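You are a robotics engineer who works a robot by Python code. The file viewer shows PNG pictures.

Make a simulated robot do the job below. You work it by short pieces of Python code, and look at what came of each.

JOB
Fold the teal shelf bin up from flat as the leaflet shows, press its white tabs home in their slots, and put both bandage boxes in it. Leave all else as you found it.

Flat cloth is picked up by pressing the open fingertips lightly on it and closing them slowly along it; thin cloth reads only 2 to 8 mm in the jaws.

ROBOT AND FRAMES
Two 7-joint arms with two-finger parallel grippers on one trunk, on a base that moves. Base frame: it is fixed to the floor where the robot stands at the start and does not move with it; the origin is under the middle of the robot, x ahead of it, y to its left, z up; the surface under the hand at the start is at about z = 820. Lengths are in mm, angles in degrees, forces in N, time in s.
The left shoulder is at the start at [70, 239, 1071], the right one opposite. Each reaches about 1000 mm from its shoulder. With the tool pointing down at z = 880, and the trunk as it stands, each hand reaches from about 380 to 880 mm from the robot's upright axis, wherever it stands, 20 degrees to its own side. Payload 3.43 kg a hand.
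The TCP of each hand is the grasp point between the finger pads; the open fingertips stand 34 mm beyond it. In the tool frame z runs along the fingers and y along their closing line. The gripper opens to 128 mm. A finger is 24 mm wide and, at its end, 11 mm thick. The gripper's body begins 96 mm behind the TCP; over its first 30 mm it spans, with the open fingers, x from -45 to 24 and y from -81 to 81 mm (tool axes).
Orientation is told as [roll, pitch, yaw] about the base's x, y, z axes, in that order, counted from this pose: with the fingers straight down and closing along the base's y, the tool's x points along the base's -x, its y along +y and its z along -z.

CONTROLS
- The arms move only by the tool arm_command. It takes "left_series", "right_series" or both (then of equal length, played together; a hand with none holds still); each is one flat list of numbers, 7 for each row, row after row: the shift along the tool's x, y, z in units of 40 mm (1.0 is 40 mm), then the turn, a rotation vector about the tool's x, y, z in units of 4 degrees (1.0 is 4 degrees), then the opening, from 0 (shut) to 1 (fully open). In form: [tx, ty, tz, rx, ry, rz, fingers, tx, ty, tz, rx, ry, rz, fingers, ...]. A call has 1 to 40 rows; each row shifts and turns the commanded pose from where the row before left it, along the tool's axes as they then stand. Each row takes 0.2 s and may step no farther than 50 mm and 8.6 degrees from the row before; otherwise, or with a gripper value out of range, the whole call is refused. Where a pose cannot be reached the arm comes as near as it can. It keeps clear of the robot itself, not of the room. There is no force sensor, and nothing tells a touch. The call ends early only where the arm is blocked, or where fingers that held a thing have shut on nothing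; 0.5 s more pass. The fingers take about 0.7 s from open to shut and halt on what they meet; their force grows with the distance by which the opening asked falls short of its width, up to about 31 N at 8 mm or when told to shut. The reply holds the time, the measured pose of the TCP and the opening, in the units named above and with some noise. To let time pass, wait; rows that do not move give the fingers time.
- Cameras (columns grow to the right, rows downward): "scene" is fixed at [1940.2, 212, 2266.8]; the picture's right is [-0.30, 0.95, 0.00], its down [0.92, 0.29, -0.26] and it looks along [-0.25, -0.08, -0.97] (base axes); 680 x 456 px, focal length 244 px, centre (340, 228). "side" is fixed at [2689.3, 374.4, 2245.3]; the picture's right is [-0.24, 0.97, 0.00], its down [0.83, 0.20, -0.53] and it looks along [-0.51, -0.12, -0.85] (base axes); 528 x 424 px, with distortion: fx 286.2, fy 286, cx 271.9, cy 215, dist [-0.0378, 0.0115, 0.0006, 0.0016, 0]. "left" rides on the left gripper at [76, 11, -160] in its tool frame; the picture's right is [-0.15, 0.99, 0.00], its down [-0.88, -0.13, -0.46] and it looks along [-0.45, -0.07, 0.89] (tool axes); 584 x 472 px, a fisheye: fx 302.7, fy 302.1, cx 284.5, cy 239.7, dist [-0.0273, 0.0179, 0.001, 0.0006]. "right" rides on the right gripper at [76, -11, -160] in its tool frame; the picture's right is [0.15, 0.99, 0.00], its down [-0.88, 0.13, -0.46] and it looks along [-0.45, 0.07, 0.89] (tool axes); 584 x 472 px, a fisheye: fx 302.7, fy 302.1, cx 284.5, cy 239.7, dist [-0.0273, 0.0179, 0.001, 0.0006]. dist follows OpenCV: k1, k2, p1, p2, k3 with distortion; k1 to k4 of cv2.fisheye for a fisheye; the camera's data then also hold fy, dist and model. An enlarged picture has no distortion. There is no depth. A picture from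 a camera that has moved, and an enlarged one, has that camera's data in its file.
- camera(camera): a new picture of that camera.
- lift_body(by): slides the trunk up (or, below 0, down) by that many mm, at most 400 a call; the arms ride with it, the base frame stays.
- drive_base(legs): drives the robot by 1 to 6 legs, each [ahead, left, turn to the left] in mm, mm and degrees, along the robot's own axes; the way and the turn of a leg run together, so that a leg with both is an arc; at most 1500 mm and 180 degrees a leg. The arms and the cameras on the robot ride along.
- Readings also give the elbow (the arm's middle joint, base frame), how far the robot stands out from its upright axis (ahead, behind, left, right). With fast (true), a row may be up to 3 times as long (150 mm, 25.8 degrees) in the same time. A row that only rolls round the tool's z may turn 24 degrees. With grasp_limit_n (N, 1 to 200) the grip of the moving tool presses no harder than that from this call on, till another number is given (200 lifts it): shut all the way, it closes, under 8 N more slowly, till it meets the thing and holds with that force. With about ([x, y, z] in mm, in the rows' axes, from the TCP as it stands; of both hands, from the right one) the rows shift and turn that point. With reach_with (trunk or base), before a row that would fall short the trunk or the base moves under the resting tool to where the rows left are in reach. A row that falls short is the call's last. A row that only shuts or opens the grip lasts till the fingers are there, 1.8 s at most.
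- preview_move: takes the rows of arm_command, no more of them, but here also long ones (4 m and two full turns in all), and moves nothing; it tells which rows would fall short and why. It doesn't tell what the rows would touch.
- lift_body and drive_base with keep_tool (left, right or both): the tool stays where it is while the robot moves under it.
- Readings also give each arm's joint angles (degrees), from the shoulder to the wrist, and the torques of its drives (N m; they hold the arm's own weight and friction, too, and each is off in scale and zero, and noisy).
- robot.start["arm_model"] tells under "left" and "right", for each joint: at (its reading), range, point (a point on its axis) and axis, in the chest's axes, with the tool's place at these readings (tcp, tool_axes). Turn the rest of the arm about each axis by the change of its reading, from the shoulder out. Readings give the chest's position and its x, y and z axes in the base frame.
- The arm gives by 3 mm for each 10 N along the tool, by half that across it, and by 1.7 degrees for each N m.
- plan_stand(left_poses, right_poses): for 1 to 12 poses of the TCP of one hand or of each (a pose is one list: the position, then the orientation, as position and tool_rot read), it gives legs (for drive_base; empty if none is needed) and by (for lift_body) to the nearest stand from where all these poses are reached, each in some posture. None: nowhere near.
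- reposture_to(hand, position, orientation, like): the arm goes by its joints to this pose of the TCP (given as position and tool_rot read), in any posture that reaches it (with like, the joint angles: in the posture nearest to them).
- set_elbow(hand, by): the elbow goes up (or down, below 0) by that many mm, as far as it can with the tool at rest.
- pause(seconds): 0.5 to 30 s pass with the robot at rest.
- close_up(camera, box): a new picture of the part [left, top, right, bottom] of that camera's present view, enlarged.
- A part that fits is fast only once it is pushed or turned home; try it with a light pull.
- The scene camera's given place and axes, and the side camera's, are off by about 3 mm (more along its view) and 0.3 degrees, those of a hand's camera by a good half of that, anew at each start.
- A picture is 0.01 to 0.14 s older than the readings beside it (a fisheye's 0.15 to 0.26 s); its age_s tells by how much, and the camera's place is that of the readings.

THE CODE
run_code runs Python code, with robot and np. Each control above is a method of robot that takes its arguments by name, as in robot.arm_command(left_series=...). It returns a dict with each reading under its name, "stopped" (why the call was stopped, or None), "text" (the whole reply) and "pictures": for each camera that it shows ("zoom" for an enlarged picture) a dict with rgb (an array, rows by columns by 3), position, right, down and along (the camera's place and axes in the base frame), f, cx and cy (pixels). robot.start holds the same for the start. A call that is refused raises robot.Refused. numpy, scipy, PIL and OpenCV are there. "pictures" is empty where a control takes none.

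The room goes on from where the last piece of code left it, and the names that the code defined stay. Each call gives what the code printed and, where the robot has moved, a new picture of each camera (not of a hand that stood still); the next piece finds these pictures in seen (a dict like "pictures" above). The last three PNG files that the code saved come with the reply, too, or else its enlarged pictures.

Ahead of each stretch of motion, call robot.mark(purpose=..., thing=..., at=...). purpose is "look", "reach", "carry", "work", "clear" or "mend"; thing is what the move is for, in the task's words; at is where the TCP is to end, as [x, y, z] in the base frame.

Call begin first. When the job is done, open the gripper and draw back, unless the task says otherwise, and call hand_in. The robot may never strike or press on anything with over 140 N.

Request:
begin()

```text
The code runs in /workdir/runs/start0.
time: 0.0
left_position: [554.0, -37.9, 999.4]
left_tool_rot: [0.0, 0.1, 0.0]
left_width: 128.2
left_joint angles: [100.3, 10.4, -77.8, 92.8, -79.0, 103.3, -95.2]
left_joint torques: [24.4, -1.59, 12.1, -2.66, -0.03, -0.12, 0.4]
left_elbow: [488.7, 284.2, 1151.7]
right_position: [403.1, -443.1, 962.5]
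right_tool_rot: [0.0, 0.1, 0.0]
right_width: 128.1
right_joint angles: [67.1, 77.5, -39.4, 127.1, -76.3, 115.2, -129.5]
right_joint torques: [12.08, 5.47, 8.35, -1.08, -0.04, -0.09, 0.09]
right_elbow: [185.2, -654.6, 1050.4]
trunk travel left (down, up): [-551.0, 389.0]
robot x, y, heading: [0.3, 0.7, 0.0]
stands out: [600.0, 299.0, 351.0, 736.0]
chest position: [4.0, -2.7, 1071.0]
chest axes: [[1.0, 0.0, -0.0036], [0.0, 1.0, 0.0019], [0.0036, -0.0019, 1.0]]
at 0 s; pictures: scene, right, left, side
```

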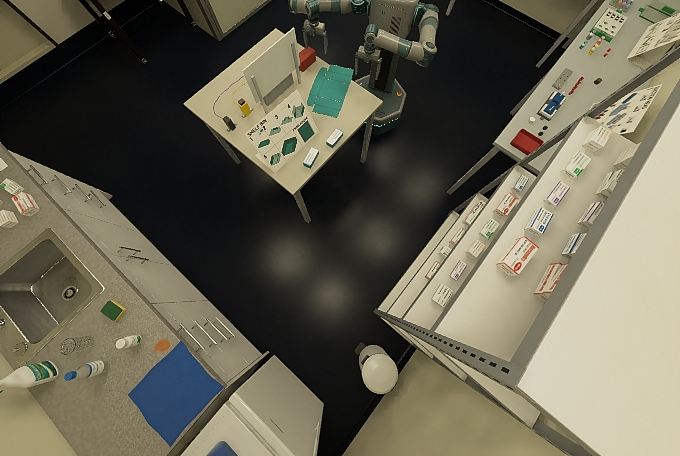

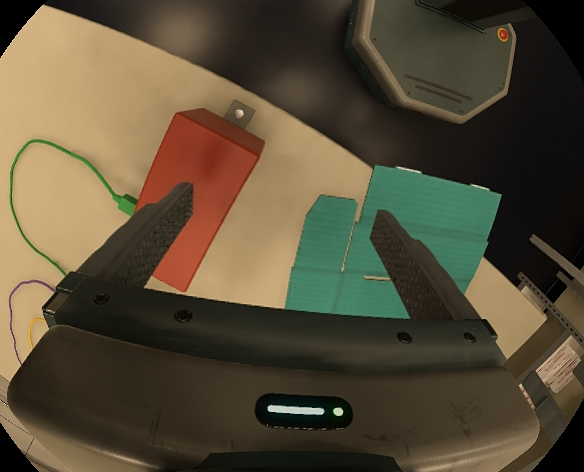

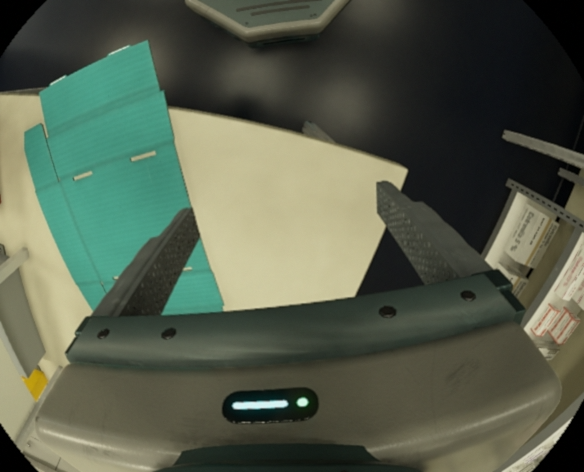

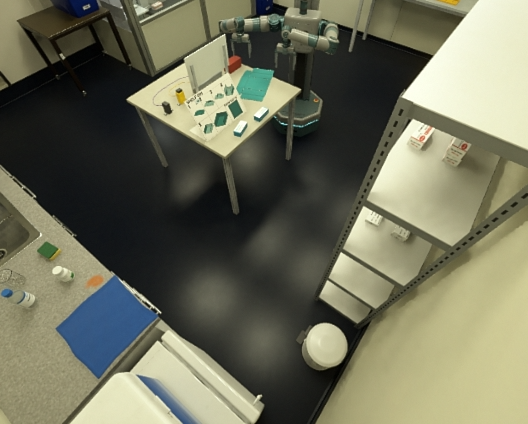

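```python
from PIL import Image
def sv(p,name,scale=1):
    im=Image.fromarray(p['rgb'])
    if scale!=1: im=im.resize((int(im.width*scale),int(im.height*scale)),Image.LANCZOS)
    im.save(name)
r=robot.close_up(camera='scene',box=[235,90,325,180]); z1=r['pictures']['zoom']; print(z1['rgb'].shape,{k:v for k,v in z1.items() if k!='rgb'}); sv(z1,'a.png')
r=robot.close_up(camera='scene',box=[280,55,380,175]); z2=r['pictures']['zoom']; sv(z2,'b.png')
r=robot.close_up(camera='side',box=[180,60,290,150]); z3=r['pictures']['zoom']; sv(z3,'c.png')
print(r['text'])
print(robot.start.keys())
```

```text
(456, 680, 3) {'position': array([1940.2,  212. , 2266.8]), 'right': array([-0.3007,  0.9537,  0.    ]), 'down': array([ 0.9208,  0.2903, -0.2605]), 'along': array([-0.2484, -0.0783, -0.9655]), 'f': 1236.9, 'cx': 644.0, 'cy': 699.2, 'age_s': 0.087}
4.60 times; it has an f, cx and cy of its own
dict_keys(['stopped', 'text', 'time', 'left_position', 'left_tool_rot', 'left_width', 'left_joint angles', 'left_joint torques', 'left_elbow', 'right_position', 'right_tool_rot', 'right_width', 'right_joint angles', 'right_joint torques', 'right_elbow', 'trunk travel left (down, up)', 'robot x, y, heading', 'stands out', 'chest position', 'chest axes', 'pictures', 'arm_model'])
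at 0 s; pictures: a.png, b.png, c.png
```

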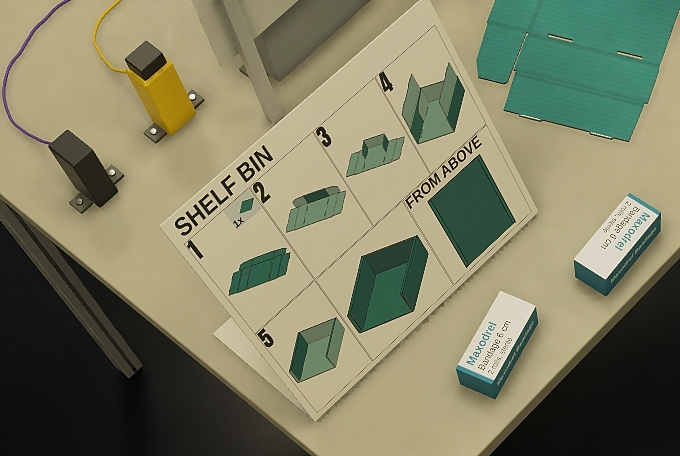

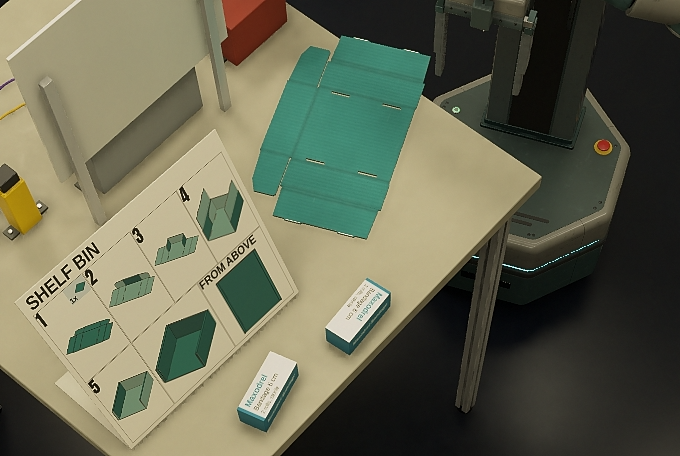

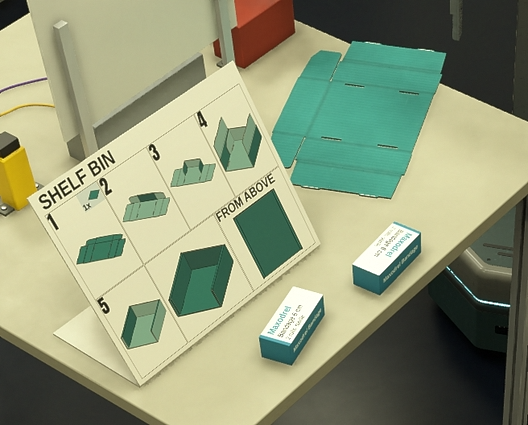

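```python
def zoom(cam,box,name=None,scale=1):
    r=robot.close_up(camera=cam,box=list(box)); z=r['pictures']['zoom']
    if name: sv(z,name,scale)
    return z
zoom('scene',[245,110,285,150],'a.png',2)
zoom('scene',[274,98,314,138],'b.png',2)
zoom('scene',[260,120,320,170],'c.png',2)
```

```text
at 0 s; pictures: a.png, b.png, c.png
```

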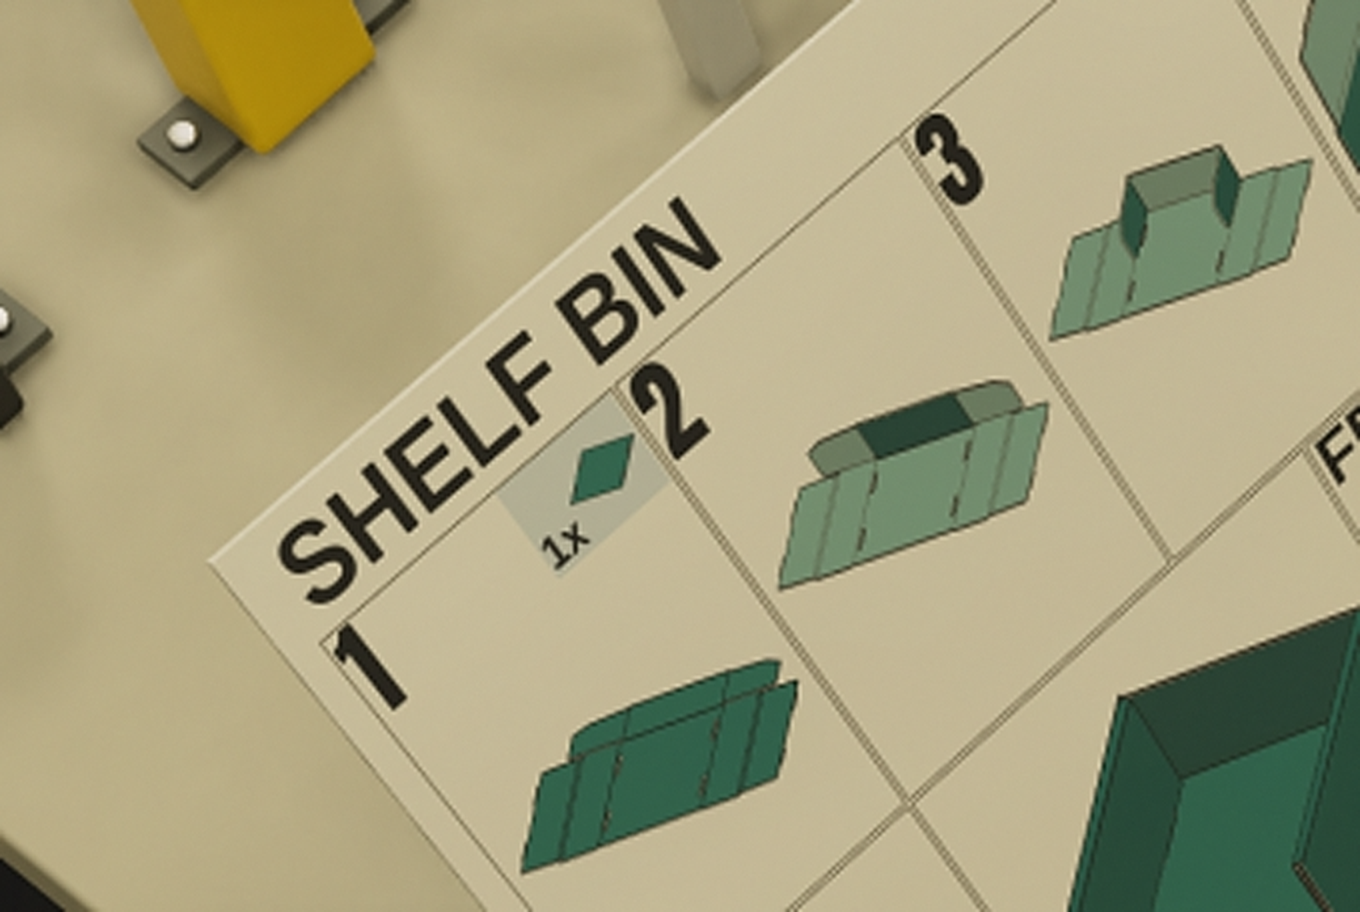

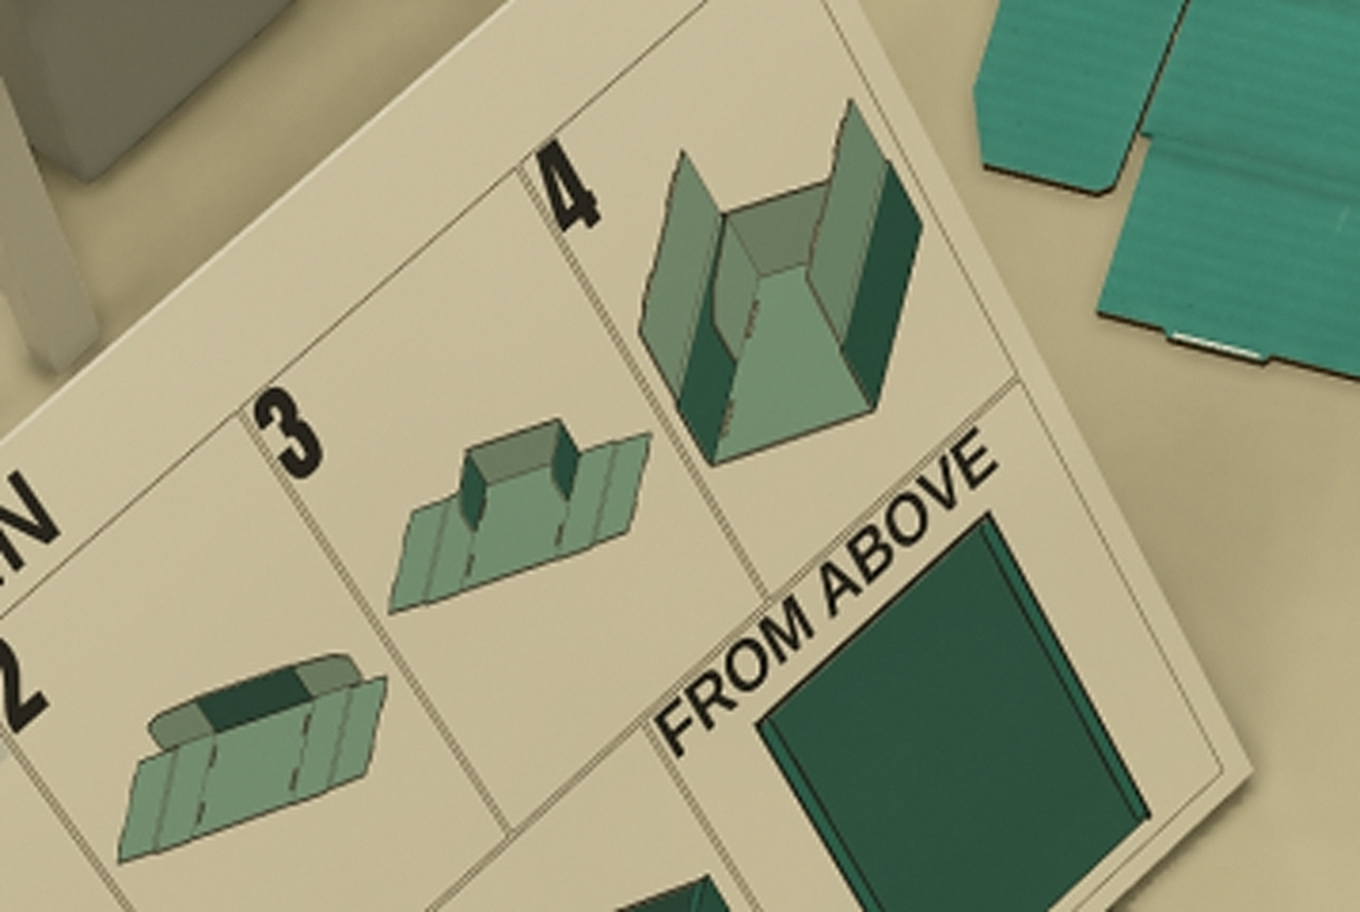

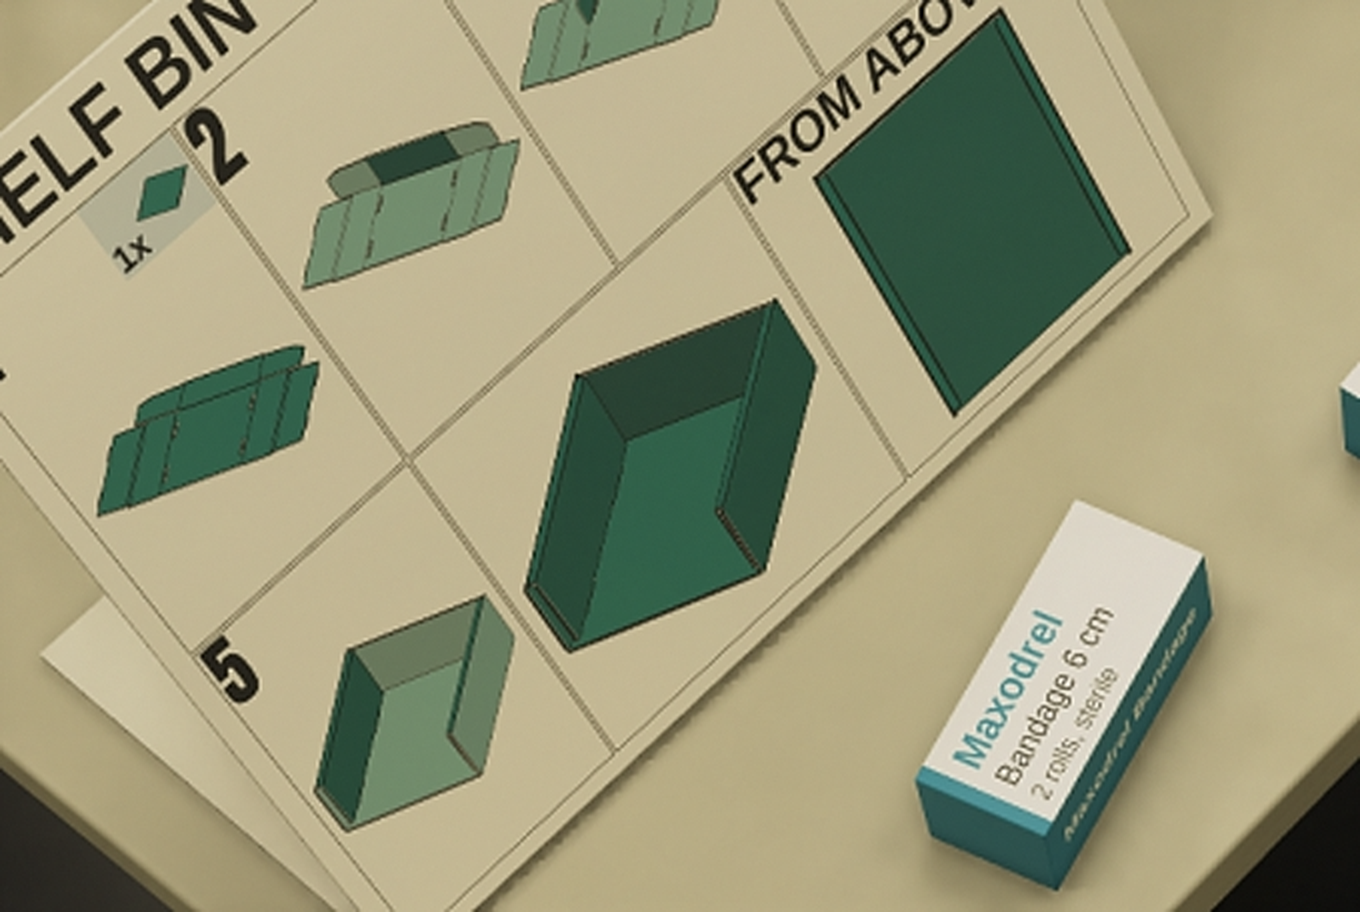

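```python
zs=zoom('scene',[300,60,360,124],'a.png',2)
zd=zoom('side',[230,62,282,108],'b.png',2)
zl=zoom('left',[10,30,250,320],'c.png',2)
for z in (zs,zd,zl): print({k:v for k,v in z.items() if k!='rgb'},z['rgb'].shape)
```

```text
{'position': array([1940.2,  212. , 2266.8]), 'right': array([-0.3007,  0.9537,  0.    ]), 'down': array([ 0.9208,  0.2903, -0.2605]), 'along': array([-0.2484, -0.0783, -0.9655]), 'f': 1739.4, 'cx': 411.2, 'cy': 1197.0, 'age_s': 0.087} (456, 680, 3)
{'position': array([2689.3,  374.4, 2245.3]), 'right': array([-0.2357,  0.9718,  0.    ]), 'down': array([ 0.8252,  0.2002, -0.5282]), 'along': array([-0.5133, -0.1245, -0.8491]), 'f': 2572.1, 'cx': 409.6, 'cy': 1392.9, 'age_s': 0.111} (425, 528, 3)
{'position': array([ 478.3,  -27. , 1159.4]), 'right': array([1.467e-01, 9.892e-01, 1.000e-04]), 'down': array([ 0.8815, -0.1308,  0.4537]), 'along': array([ 0.4487, -0.0665, -0.8912]), 'f': 229.8, 'cx': 492.7, 'cy': 492.7, 'age_s': 0.21} (584, 584, 3)
at 0 s; pictures: a.png, b.png, c.png
```

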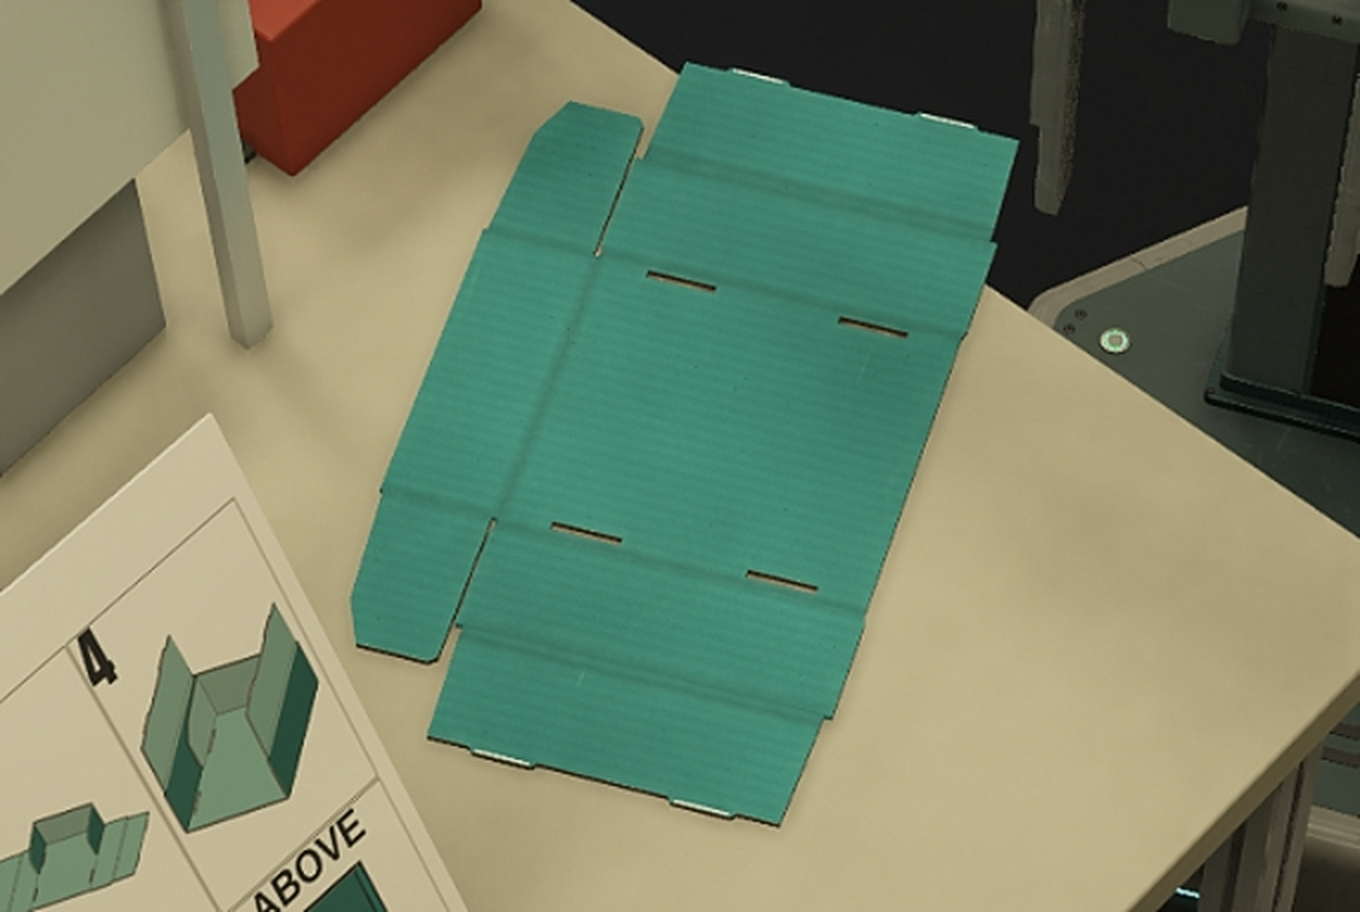

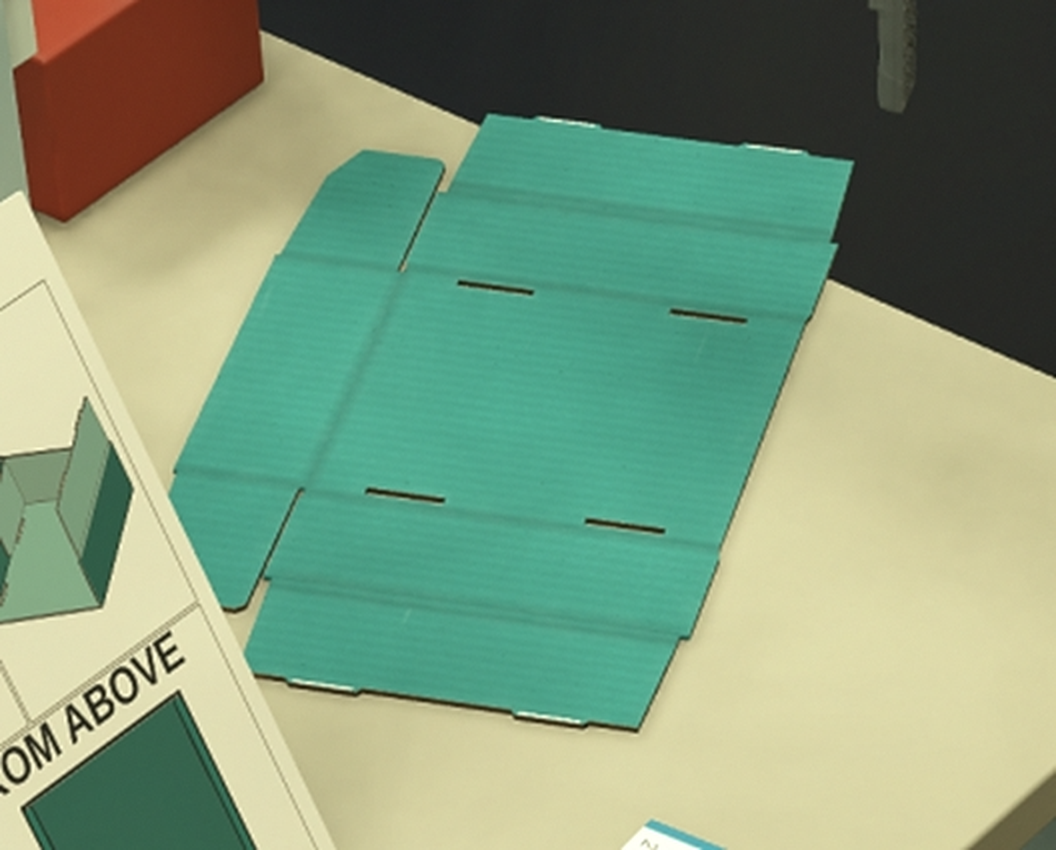

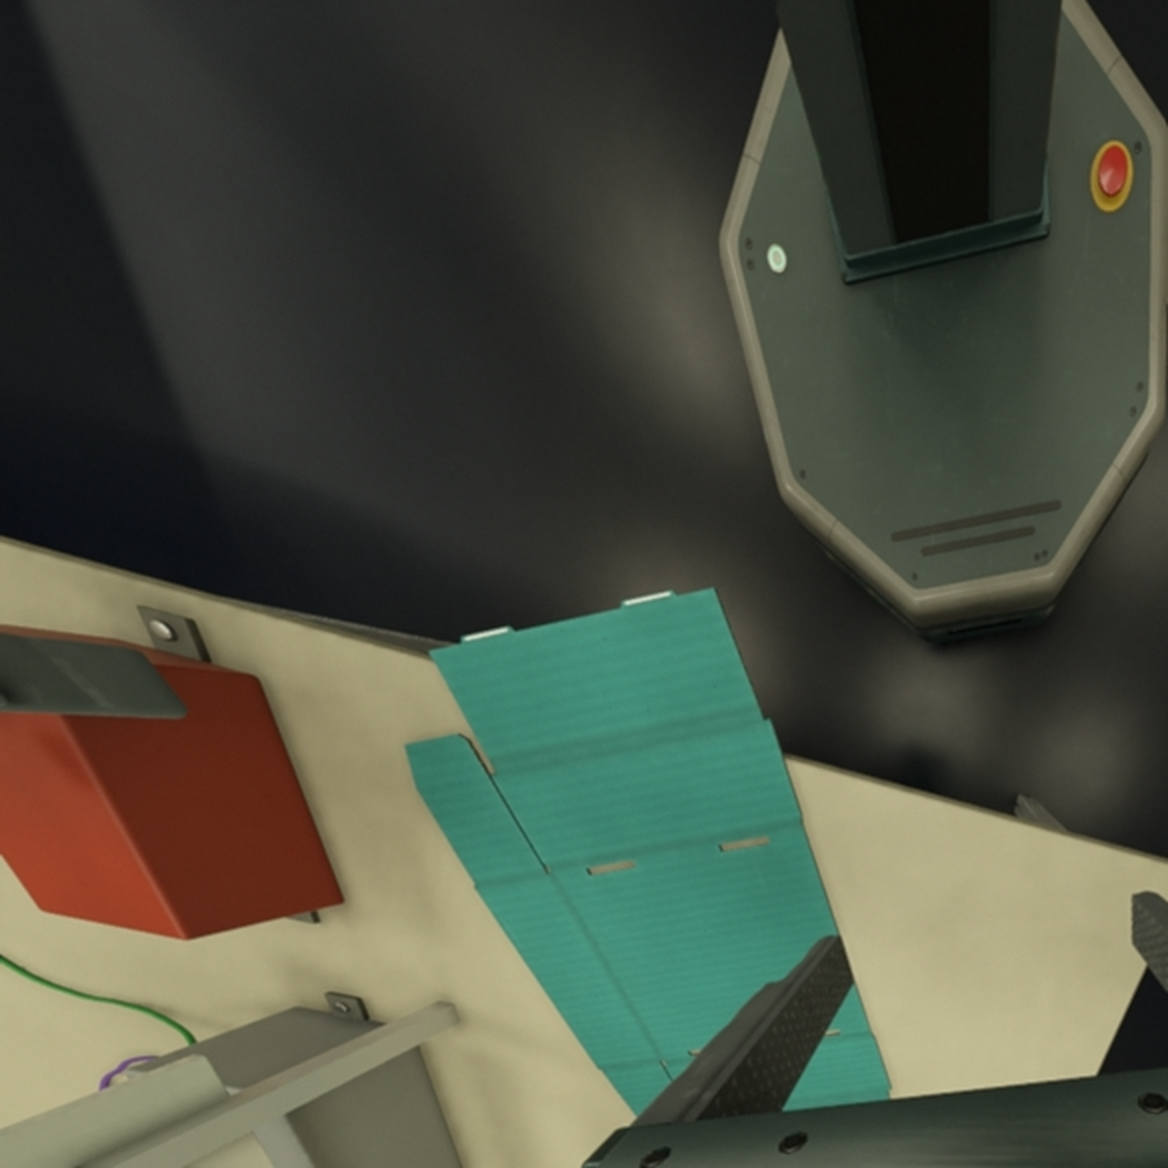

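```python
import cv2
from scipy.spatial.transform import Rotation as Rot
def ray(p,u,v):
    if p.get('model') and 'fish' in str(p.get('model')):
        K=np.array([[p['f'],0,p['cx']],[0,p.get('fy',p['f']),p['cy']],[0,0,1.]])
        x,y=cv2.fisheye.undistortPoints(np.array([[[u,v]]],float),K,np.array(p['dist'],float)).ravel()
    elif p.get('dist') is not None:
        K=np.array([[p['f'],0,p['cx']],[0,p.get('fy',p['f']),p['cy']],[0,0,1.]])
        x,y=cv2.undistortPoints(np.array([[[u,v]]],float),K,np.array(p['dist'],float)).ravel()
    else:
        x=(u-p['cx'])/p['f']; y=(v-p['cy'])/p['f']
    d=x*np.array(p['right'])+y*np.array(p['down'])+np.array(p['along'])
    return np.array(p['position'],float),d/np.linalg.norm(d)
def onz(p,u,v,z):
    o,d=ray(p,u,v); return o+d*(z-o[2])/d[2]
def tri(obs):
    A=np.zeros((3,3));b=np.zeros(3);L=[]
    for p,u,v in obs:
        o,d=ray(p,u,v);M=np.eye(3)-np.outer(d,d);A+=M;b+=M@o;L.append((o,M))
    X=np.linalg.solve(A,b)
    return X,[round(float(np.linalg.norm(M@(X-o))),1) for o,M in L]
def proj(p,X):
    X=np.asarray(X,float).reshape(-1,3)
    R=np.array([p['right'],p['down'],p['along']],float)
    c=(X-np.array(p['position']))@R.T
    if p.get('model') and 'fish' in str(p.get('model')):
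        r=np.hypot(c[:,0],c[:,1]);th=np.arctan2(r,c[:,2]);k=p['dist']
        td=th*(1+k[0]*th**2+k[1]*th**4+k[2]*th**6+k[3]*th**8)
        s=td/np.maximum(r,1e-9)
        return np.stack([p['f']*c[:,0]*s+p['cx'],p.get('fy',p['f'])*c[:,1]*s+p['cy']],1)
    x=c[:,0]/c[:,2];y=c[:,1]/c[:,2]
    if p.get('dist') is not None:
        k1,k2,p1,p2,k3=p['dist'];r2=x*x+y*y;g=1+k1*r2+k2*r2*r2+k3*r2**3
        x,y=x*g+2*p1*x*y+p2*(r2+2*x*x),y*g+p1*(r2+2*y*y)+2*p2*x*y
    return np.stack([p['f']*x+p['cx'],p.get('fy',p['f'])*y+p['cy']],1)
def ortho(p,xr,yr,z,s=2,grid=50):
    # picture: up = +x, left = +y
    xs=np.arange(xr[1],xr[0],-1/s);ys=np.arange(yr[1],yr[0],-1/s)
    Y,X=np.meshgrid(ys,xs)
    uv=proj(p,np.stack([X.ravel(),Y.ravel(),np.full(X.size,z)],1)).astype(np.float32)
    im=cv2.remap(p['rgb'],uv[:,0].reshape(X.shape),uv[:,1].reshape(X.shape),cv2.INTER_CUBIC)
    if grid:
        for x in range(int(np.ceil(xr[0]/grid))*grid,int(xr[1]),grid):
            r=int((xr[1]-x)*s);cv2.line(im,(0,r),(im.shape[1],r),(255,255,0),1);cv2.putText(im,str(x),(2,r-2),0,0.45,(255,0,0),1)
        for y in range(int(np.ceil(yr[0]/grid))*grid,int(yr[1]),grid):
            c=int((yr[1]-y)*s);cv2.line(im,(c,0),(c,im.shape[0]),(255,255,0),1);cv2.putText(im,str(y),(c+2,12),0,0.45,(255,0,0),1)
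    return im
P0=robot.start['pictures']
for k in P0: print(k,{a:b for a,b in P0[k].items() if a!='rgb'})
zr=zoom('right',[270,130,520,330],'a.png',2)
print({k:v for k,v in zr.items() if k!='rgb'})
for nm,a,b,c in [('c1',(686,63),(487,114),(431,651)),('c2',(1019,141),(854,161),(714,589)),('slot1',(648,273),(458,283),(588,871)),('slot2',(907,335),(747,320),(769,840))]:
    print(nm,tri([(zs,a[0]/2,a[1]/2),(zd,b[0]/2,b[1]/2),(zl,c[0]/2,c[1]/2)]))
zt=zoom('scene',[170,15,400,205])
Image.fromarray(ortho(zt,(250,1450),(-1100,250),820,s=0.9,grid=100)).save('b.png')
print(robot.start['arm_model'])
```

```text
scene {'position': array([1940.2,  212. , 2266.8]), 'right': array([-0.3007,  0.9537,  0.    ]), 'down': array([ 0.9208,  0.2903, -0.2605]), 'along': array([-0.2484, -0.0783, -0.9655]), 'f': 244.1, 'cx': 340.0, 'cy': 228.0, 'age_s': 0.087}
right {'position': array([ 328.3, -453.5, 1121.5]), 'right': array([-1.470e-01,  9.891e-01, -3.000e-04]), 'down': array([0.8811, 0.131 , 0.4544]), 'along': array([ 0.4495,  0.0666, -0.8908]), 'f': 302.7, 'cx': 284.5, 'cy': 239.7, 'fy': 302.1, 'dist': array([-0.0273,  0.0179,  0.001 ,  0.0006]), 'model': 'fisheye', 'age_s': 0.179}
left {'position': array([ 478.3,  -27. , 1159.4]), 'right': array([1.467e-01, 9.892e-01, 1.000e-04]), 'down': array([ 0.8815, -0.1308,  0.4537]), 'along': array([ 0.4487, -0.0665, -0.8912]), 'f': 302.7, 'cx': 284.5, 'cy': 239.7, 'fy': 302.1, 'dist': array([-0.0273,  0.0179,  0.001 ,  0.0006]), 'model': 'fisheye', 'age_s': 0.21}
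side {'position': array([2689.3,  374.4, 2245.3]), 'right': array([-0.2357,  0.9718,  0.    ]), 'down': array([ 0.8252,  0.2002, -0.5282]), 'along': array([-0.5133, -0.1245, -0.8491]), 'f': 286.2, 'cx': 271.9, 'cy': 215.0, 'fy': 286.0, 'dist': array([-0.0378,  0.0115,  0.0006,  0.0016,  0.    ]), 'model': 'radial', 'age_s': 0.111}
{'position': array([ 328.3, -453.5, 1121.5]), 'right': array([-1.470e-01,  9.891e-01, -3.000e-04]), 'down': array([0.8811, 0.131 , 0.4544]), 'along': array([ 0.4495,  0.0666, -0.8908]), 'f': 522.3, 'cx': 26.1, 'cy': 317.0, 'age_s': 0.179}
c1 (array([ 373.30697676, -356.0608752 ,  812.13531901]), [2.7, 4.1, 1.5])
c2 (array([ 369.23956208, -173.27364161,  810.8471569 ]), [3.4, 3.0, 0.8])
slot1 (array([ 512.98611338, -330.98286394,  814.38846842]), [3.3, 4.2, 1.2])
slot2 (array([ 511.12260435, -190.82447127,  814.76834078]), [3.9, 3.4, 0.8])
{'left': {'at': [100.31, 10.37, -77.79, 92.76, -79.04, 103.28, -95.25], 'range': [[-66.0, 170.0], [-23.0, 147.0], [-147.0, 147.0], [2.0, 144.0], [-164.0, 164.0], [-115.0, 115.0], [-172.0, 172.0]], 'point': [[66.2, 165.3, 0.3], [66.2, 241.5, 0.1], [190.5, 264.6, 23.2], [484.9, 287.3, 84.8], [526.1, 187.4, 116.1], [546.1, -34.3, 169.4], [546.5, -34.5, 114.4]], 'axis': [[0.0, -1.0, 0.0019], [-0.1824, 0.0019, 0.9832], [-0.9672, -0.1803, -0.1791], [0.2157, -0.2098, -0.9536], [-0.0876, 0.9685, -0.2329], [0.9958, 0.0915, 0.0058], [-0.0061, 0.0028, 1.0]], 'slides': [False, False, False, False, False, False, False], 'tcp': [547.6, -35.0, -66.6], 'tool_axes': [[-1.0, 0.0, -0.0061], [0.0, 1.0, -0.0028], [0.0061, -0.0028, -1.0]]}, 'right': {'at': [67.11, 77.51, -39.43, 127.12, -76.31, 115.16, -129.52], 'range': [[-66.0, 170.0], [-23.0, 147.0], [-147.0, 147.0], [2.0, 144.0], [-164.0, 164.0], [-115.0, 115.0], [-172.0, 172.0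]], 'point': [[66.2, -161.3, 0.9], [66.2, -237.4, 1.1], [91.8, -362.9, -9.4], [180.0, -651.2, -18.4], [264.1, -598.6, 34.7], [395.4, -438.4, 132.3], [395.7, -438.6, 77.3]], 'axis': [[0.0, -1.0, 0.0019], [-0.3857, -0.0018, -0.9226], [0.1995, -0.9765, -0.0816], [-0.4508, -0.1654, 0.8772], [0.5733, 0.6995, 0.4265], [-0.7714, 0.6363, -0.0067], [0.0062, -0.003, -1.0]], 'slides': [False, False, False, False, False, False, False], 'tcp': [396.8, -439.2, -103.7], 'tool_axes': [[-1.0, -0.0001, -0.0062], [-0.0001, 1.0, -0.003], [0.0062, -0.003, -1.0]]}}
at 0 s; pictures: a.png, b.png
```

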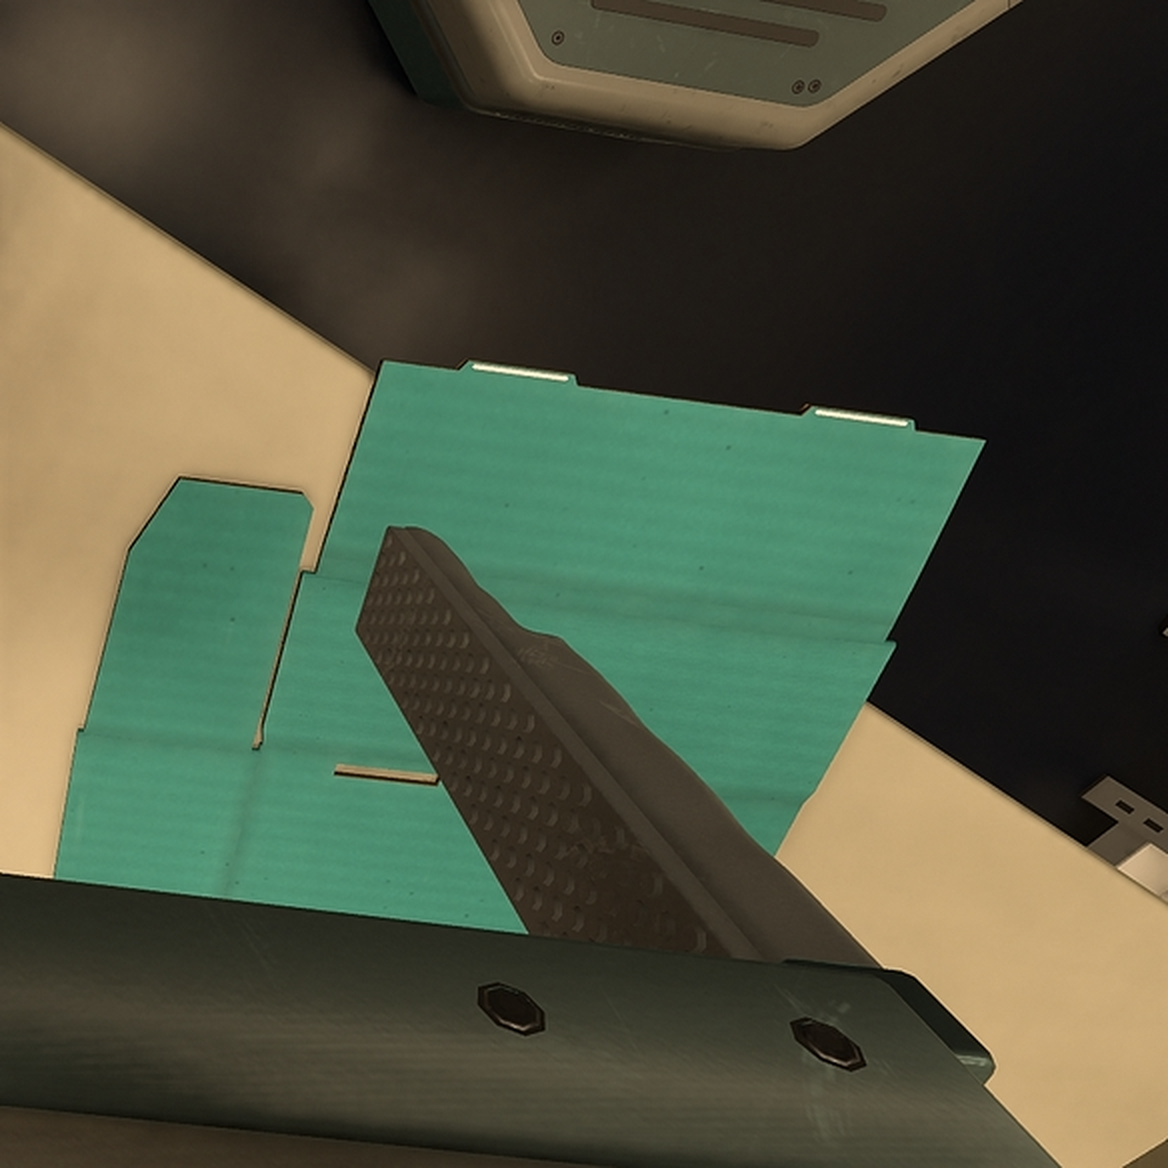

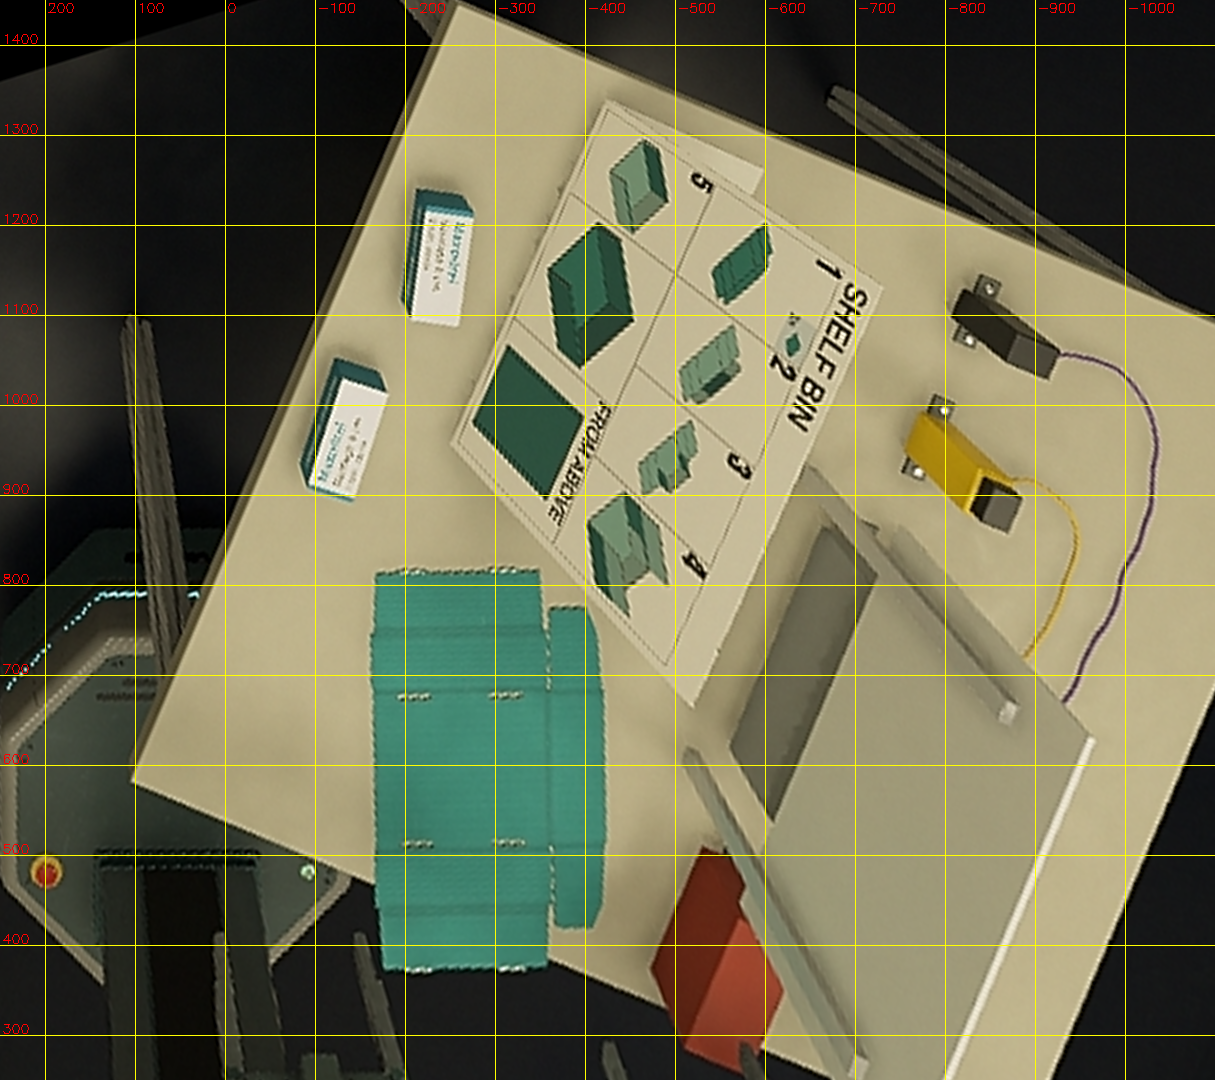

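```python
za=zoom('right',[345,150,435,240],'a.png',2)
zb=zoom('right',[140,170,220,250],'b.png',2)
zc=zoom('side',[268,50,298,80],'c.png',2)
```

```text
at 0 s; pictures: a.png, b.png, c.png
```

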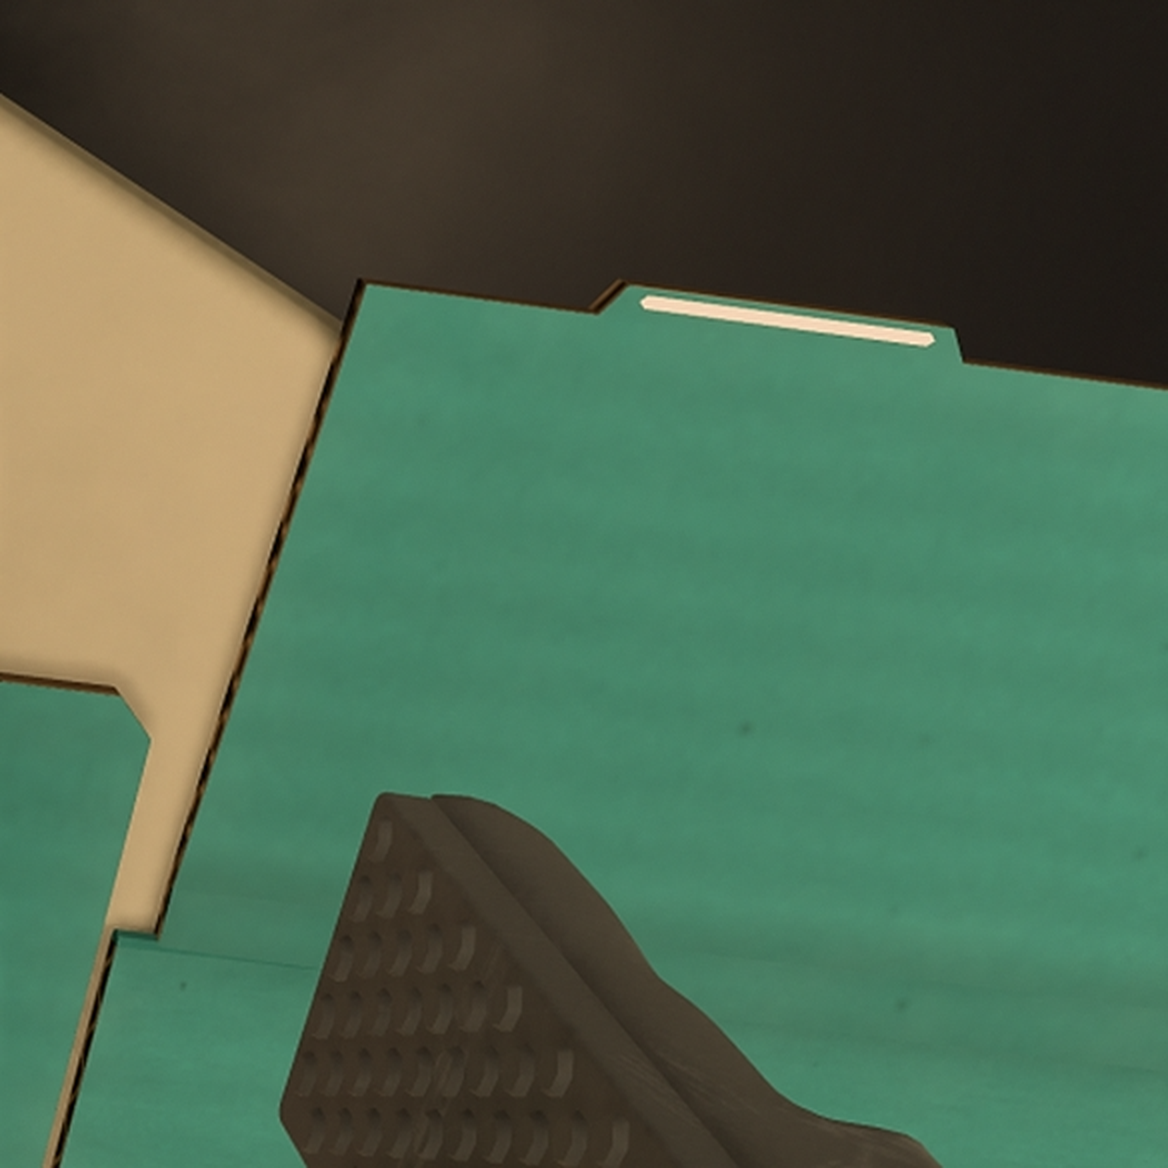

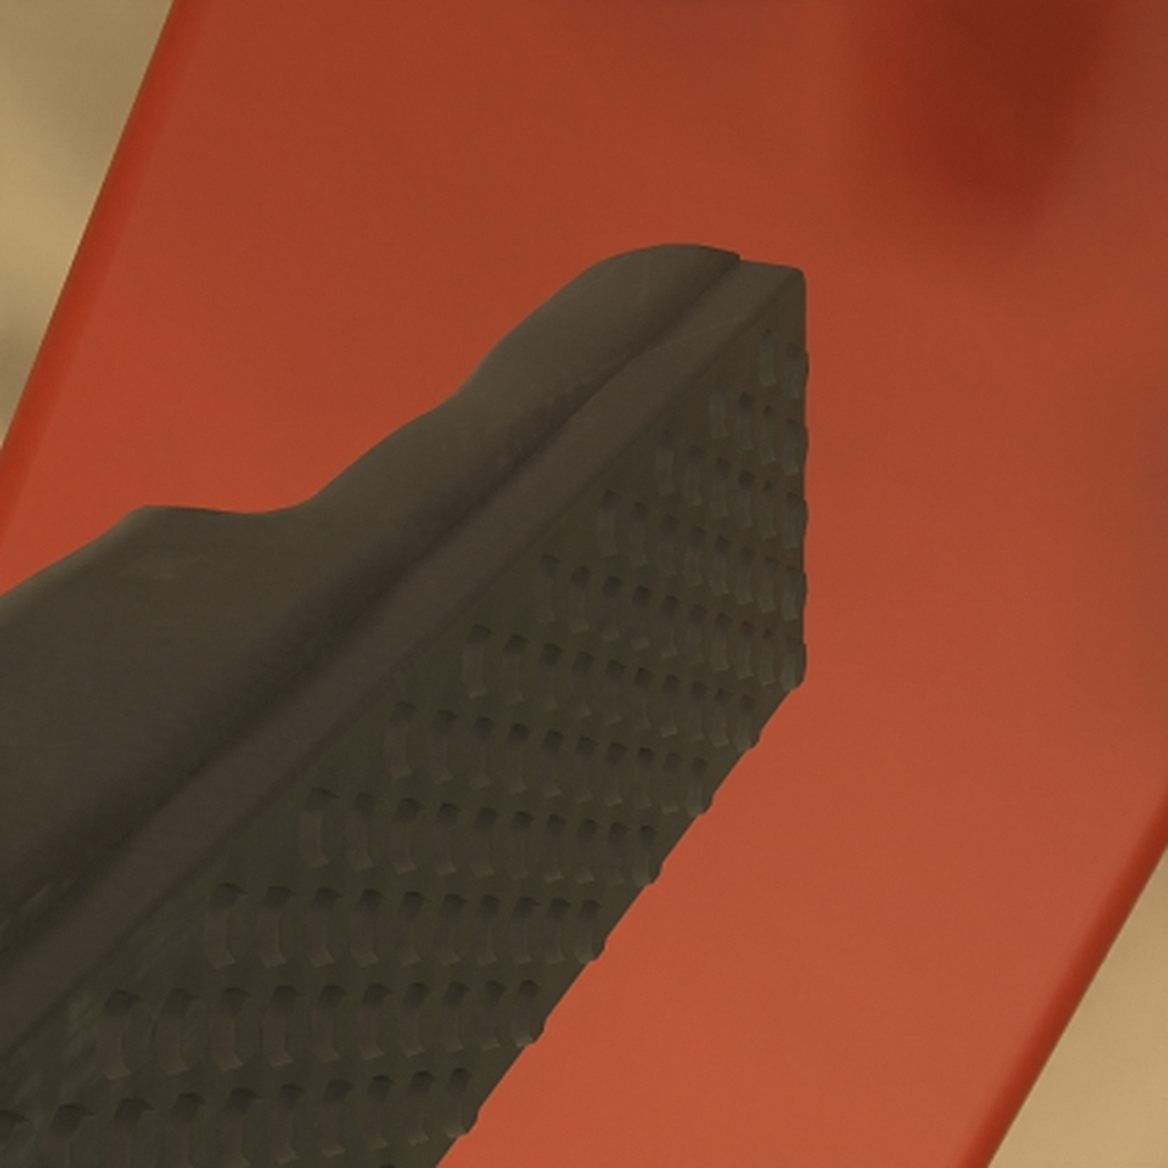

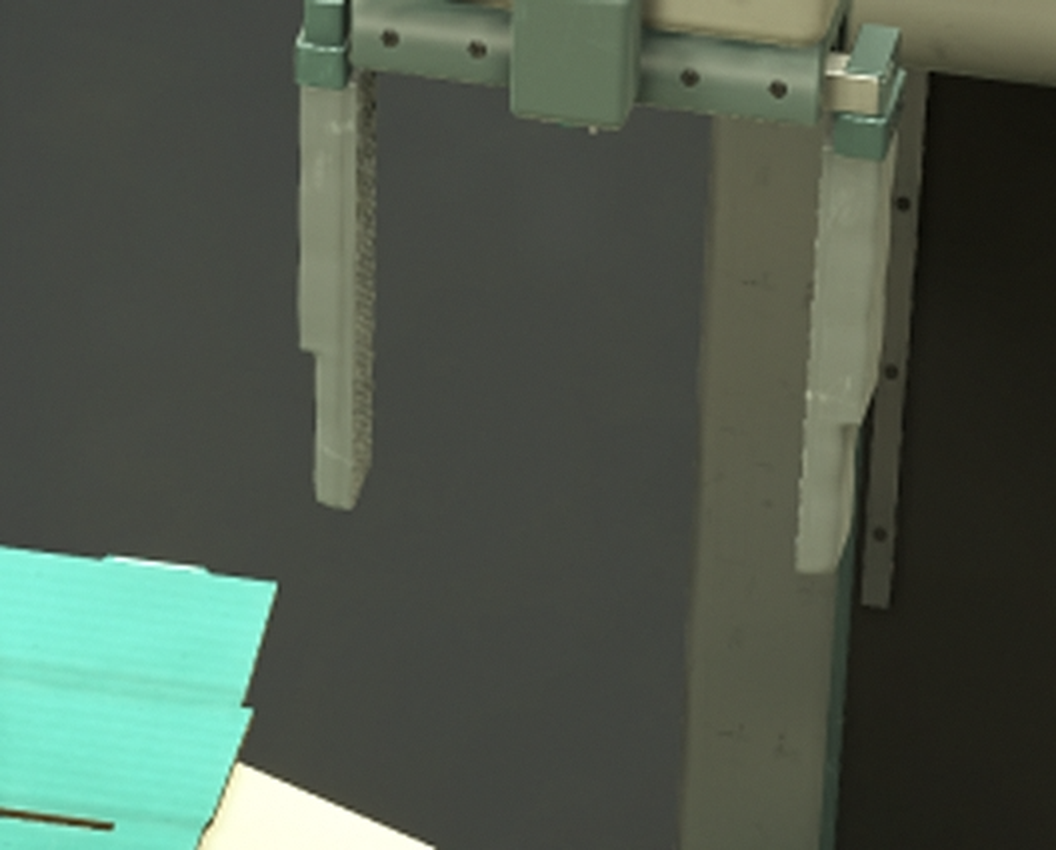

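```python
zla=zoom('left',[150,180,230,260],'a.png',2)
zlb=zoom('left',[350,160,430,240],'b.png',2)
zsc=zoom('scene',[285,0,405,80],'c.png',2)
```

```text
at 0 s; pictures: a.png, b.png, c.png
```

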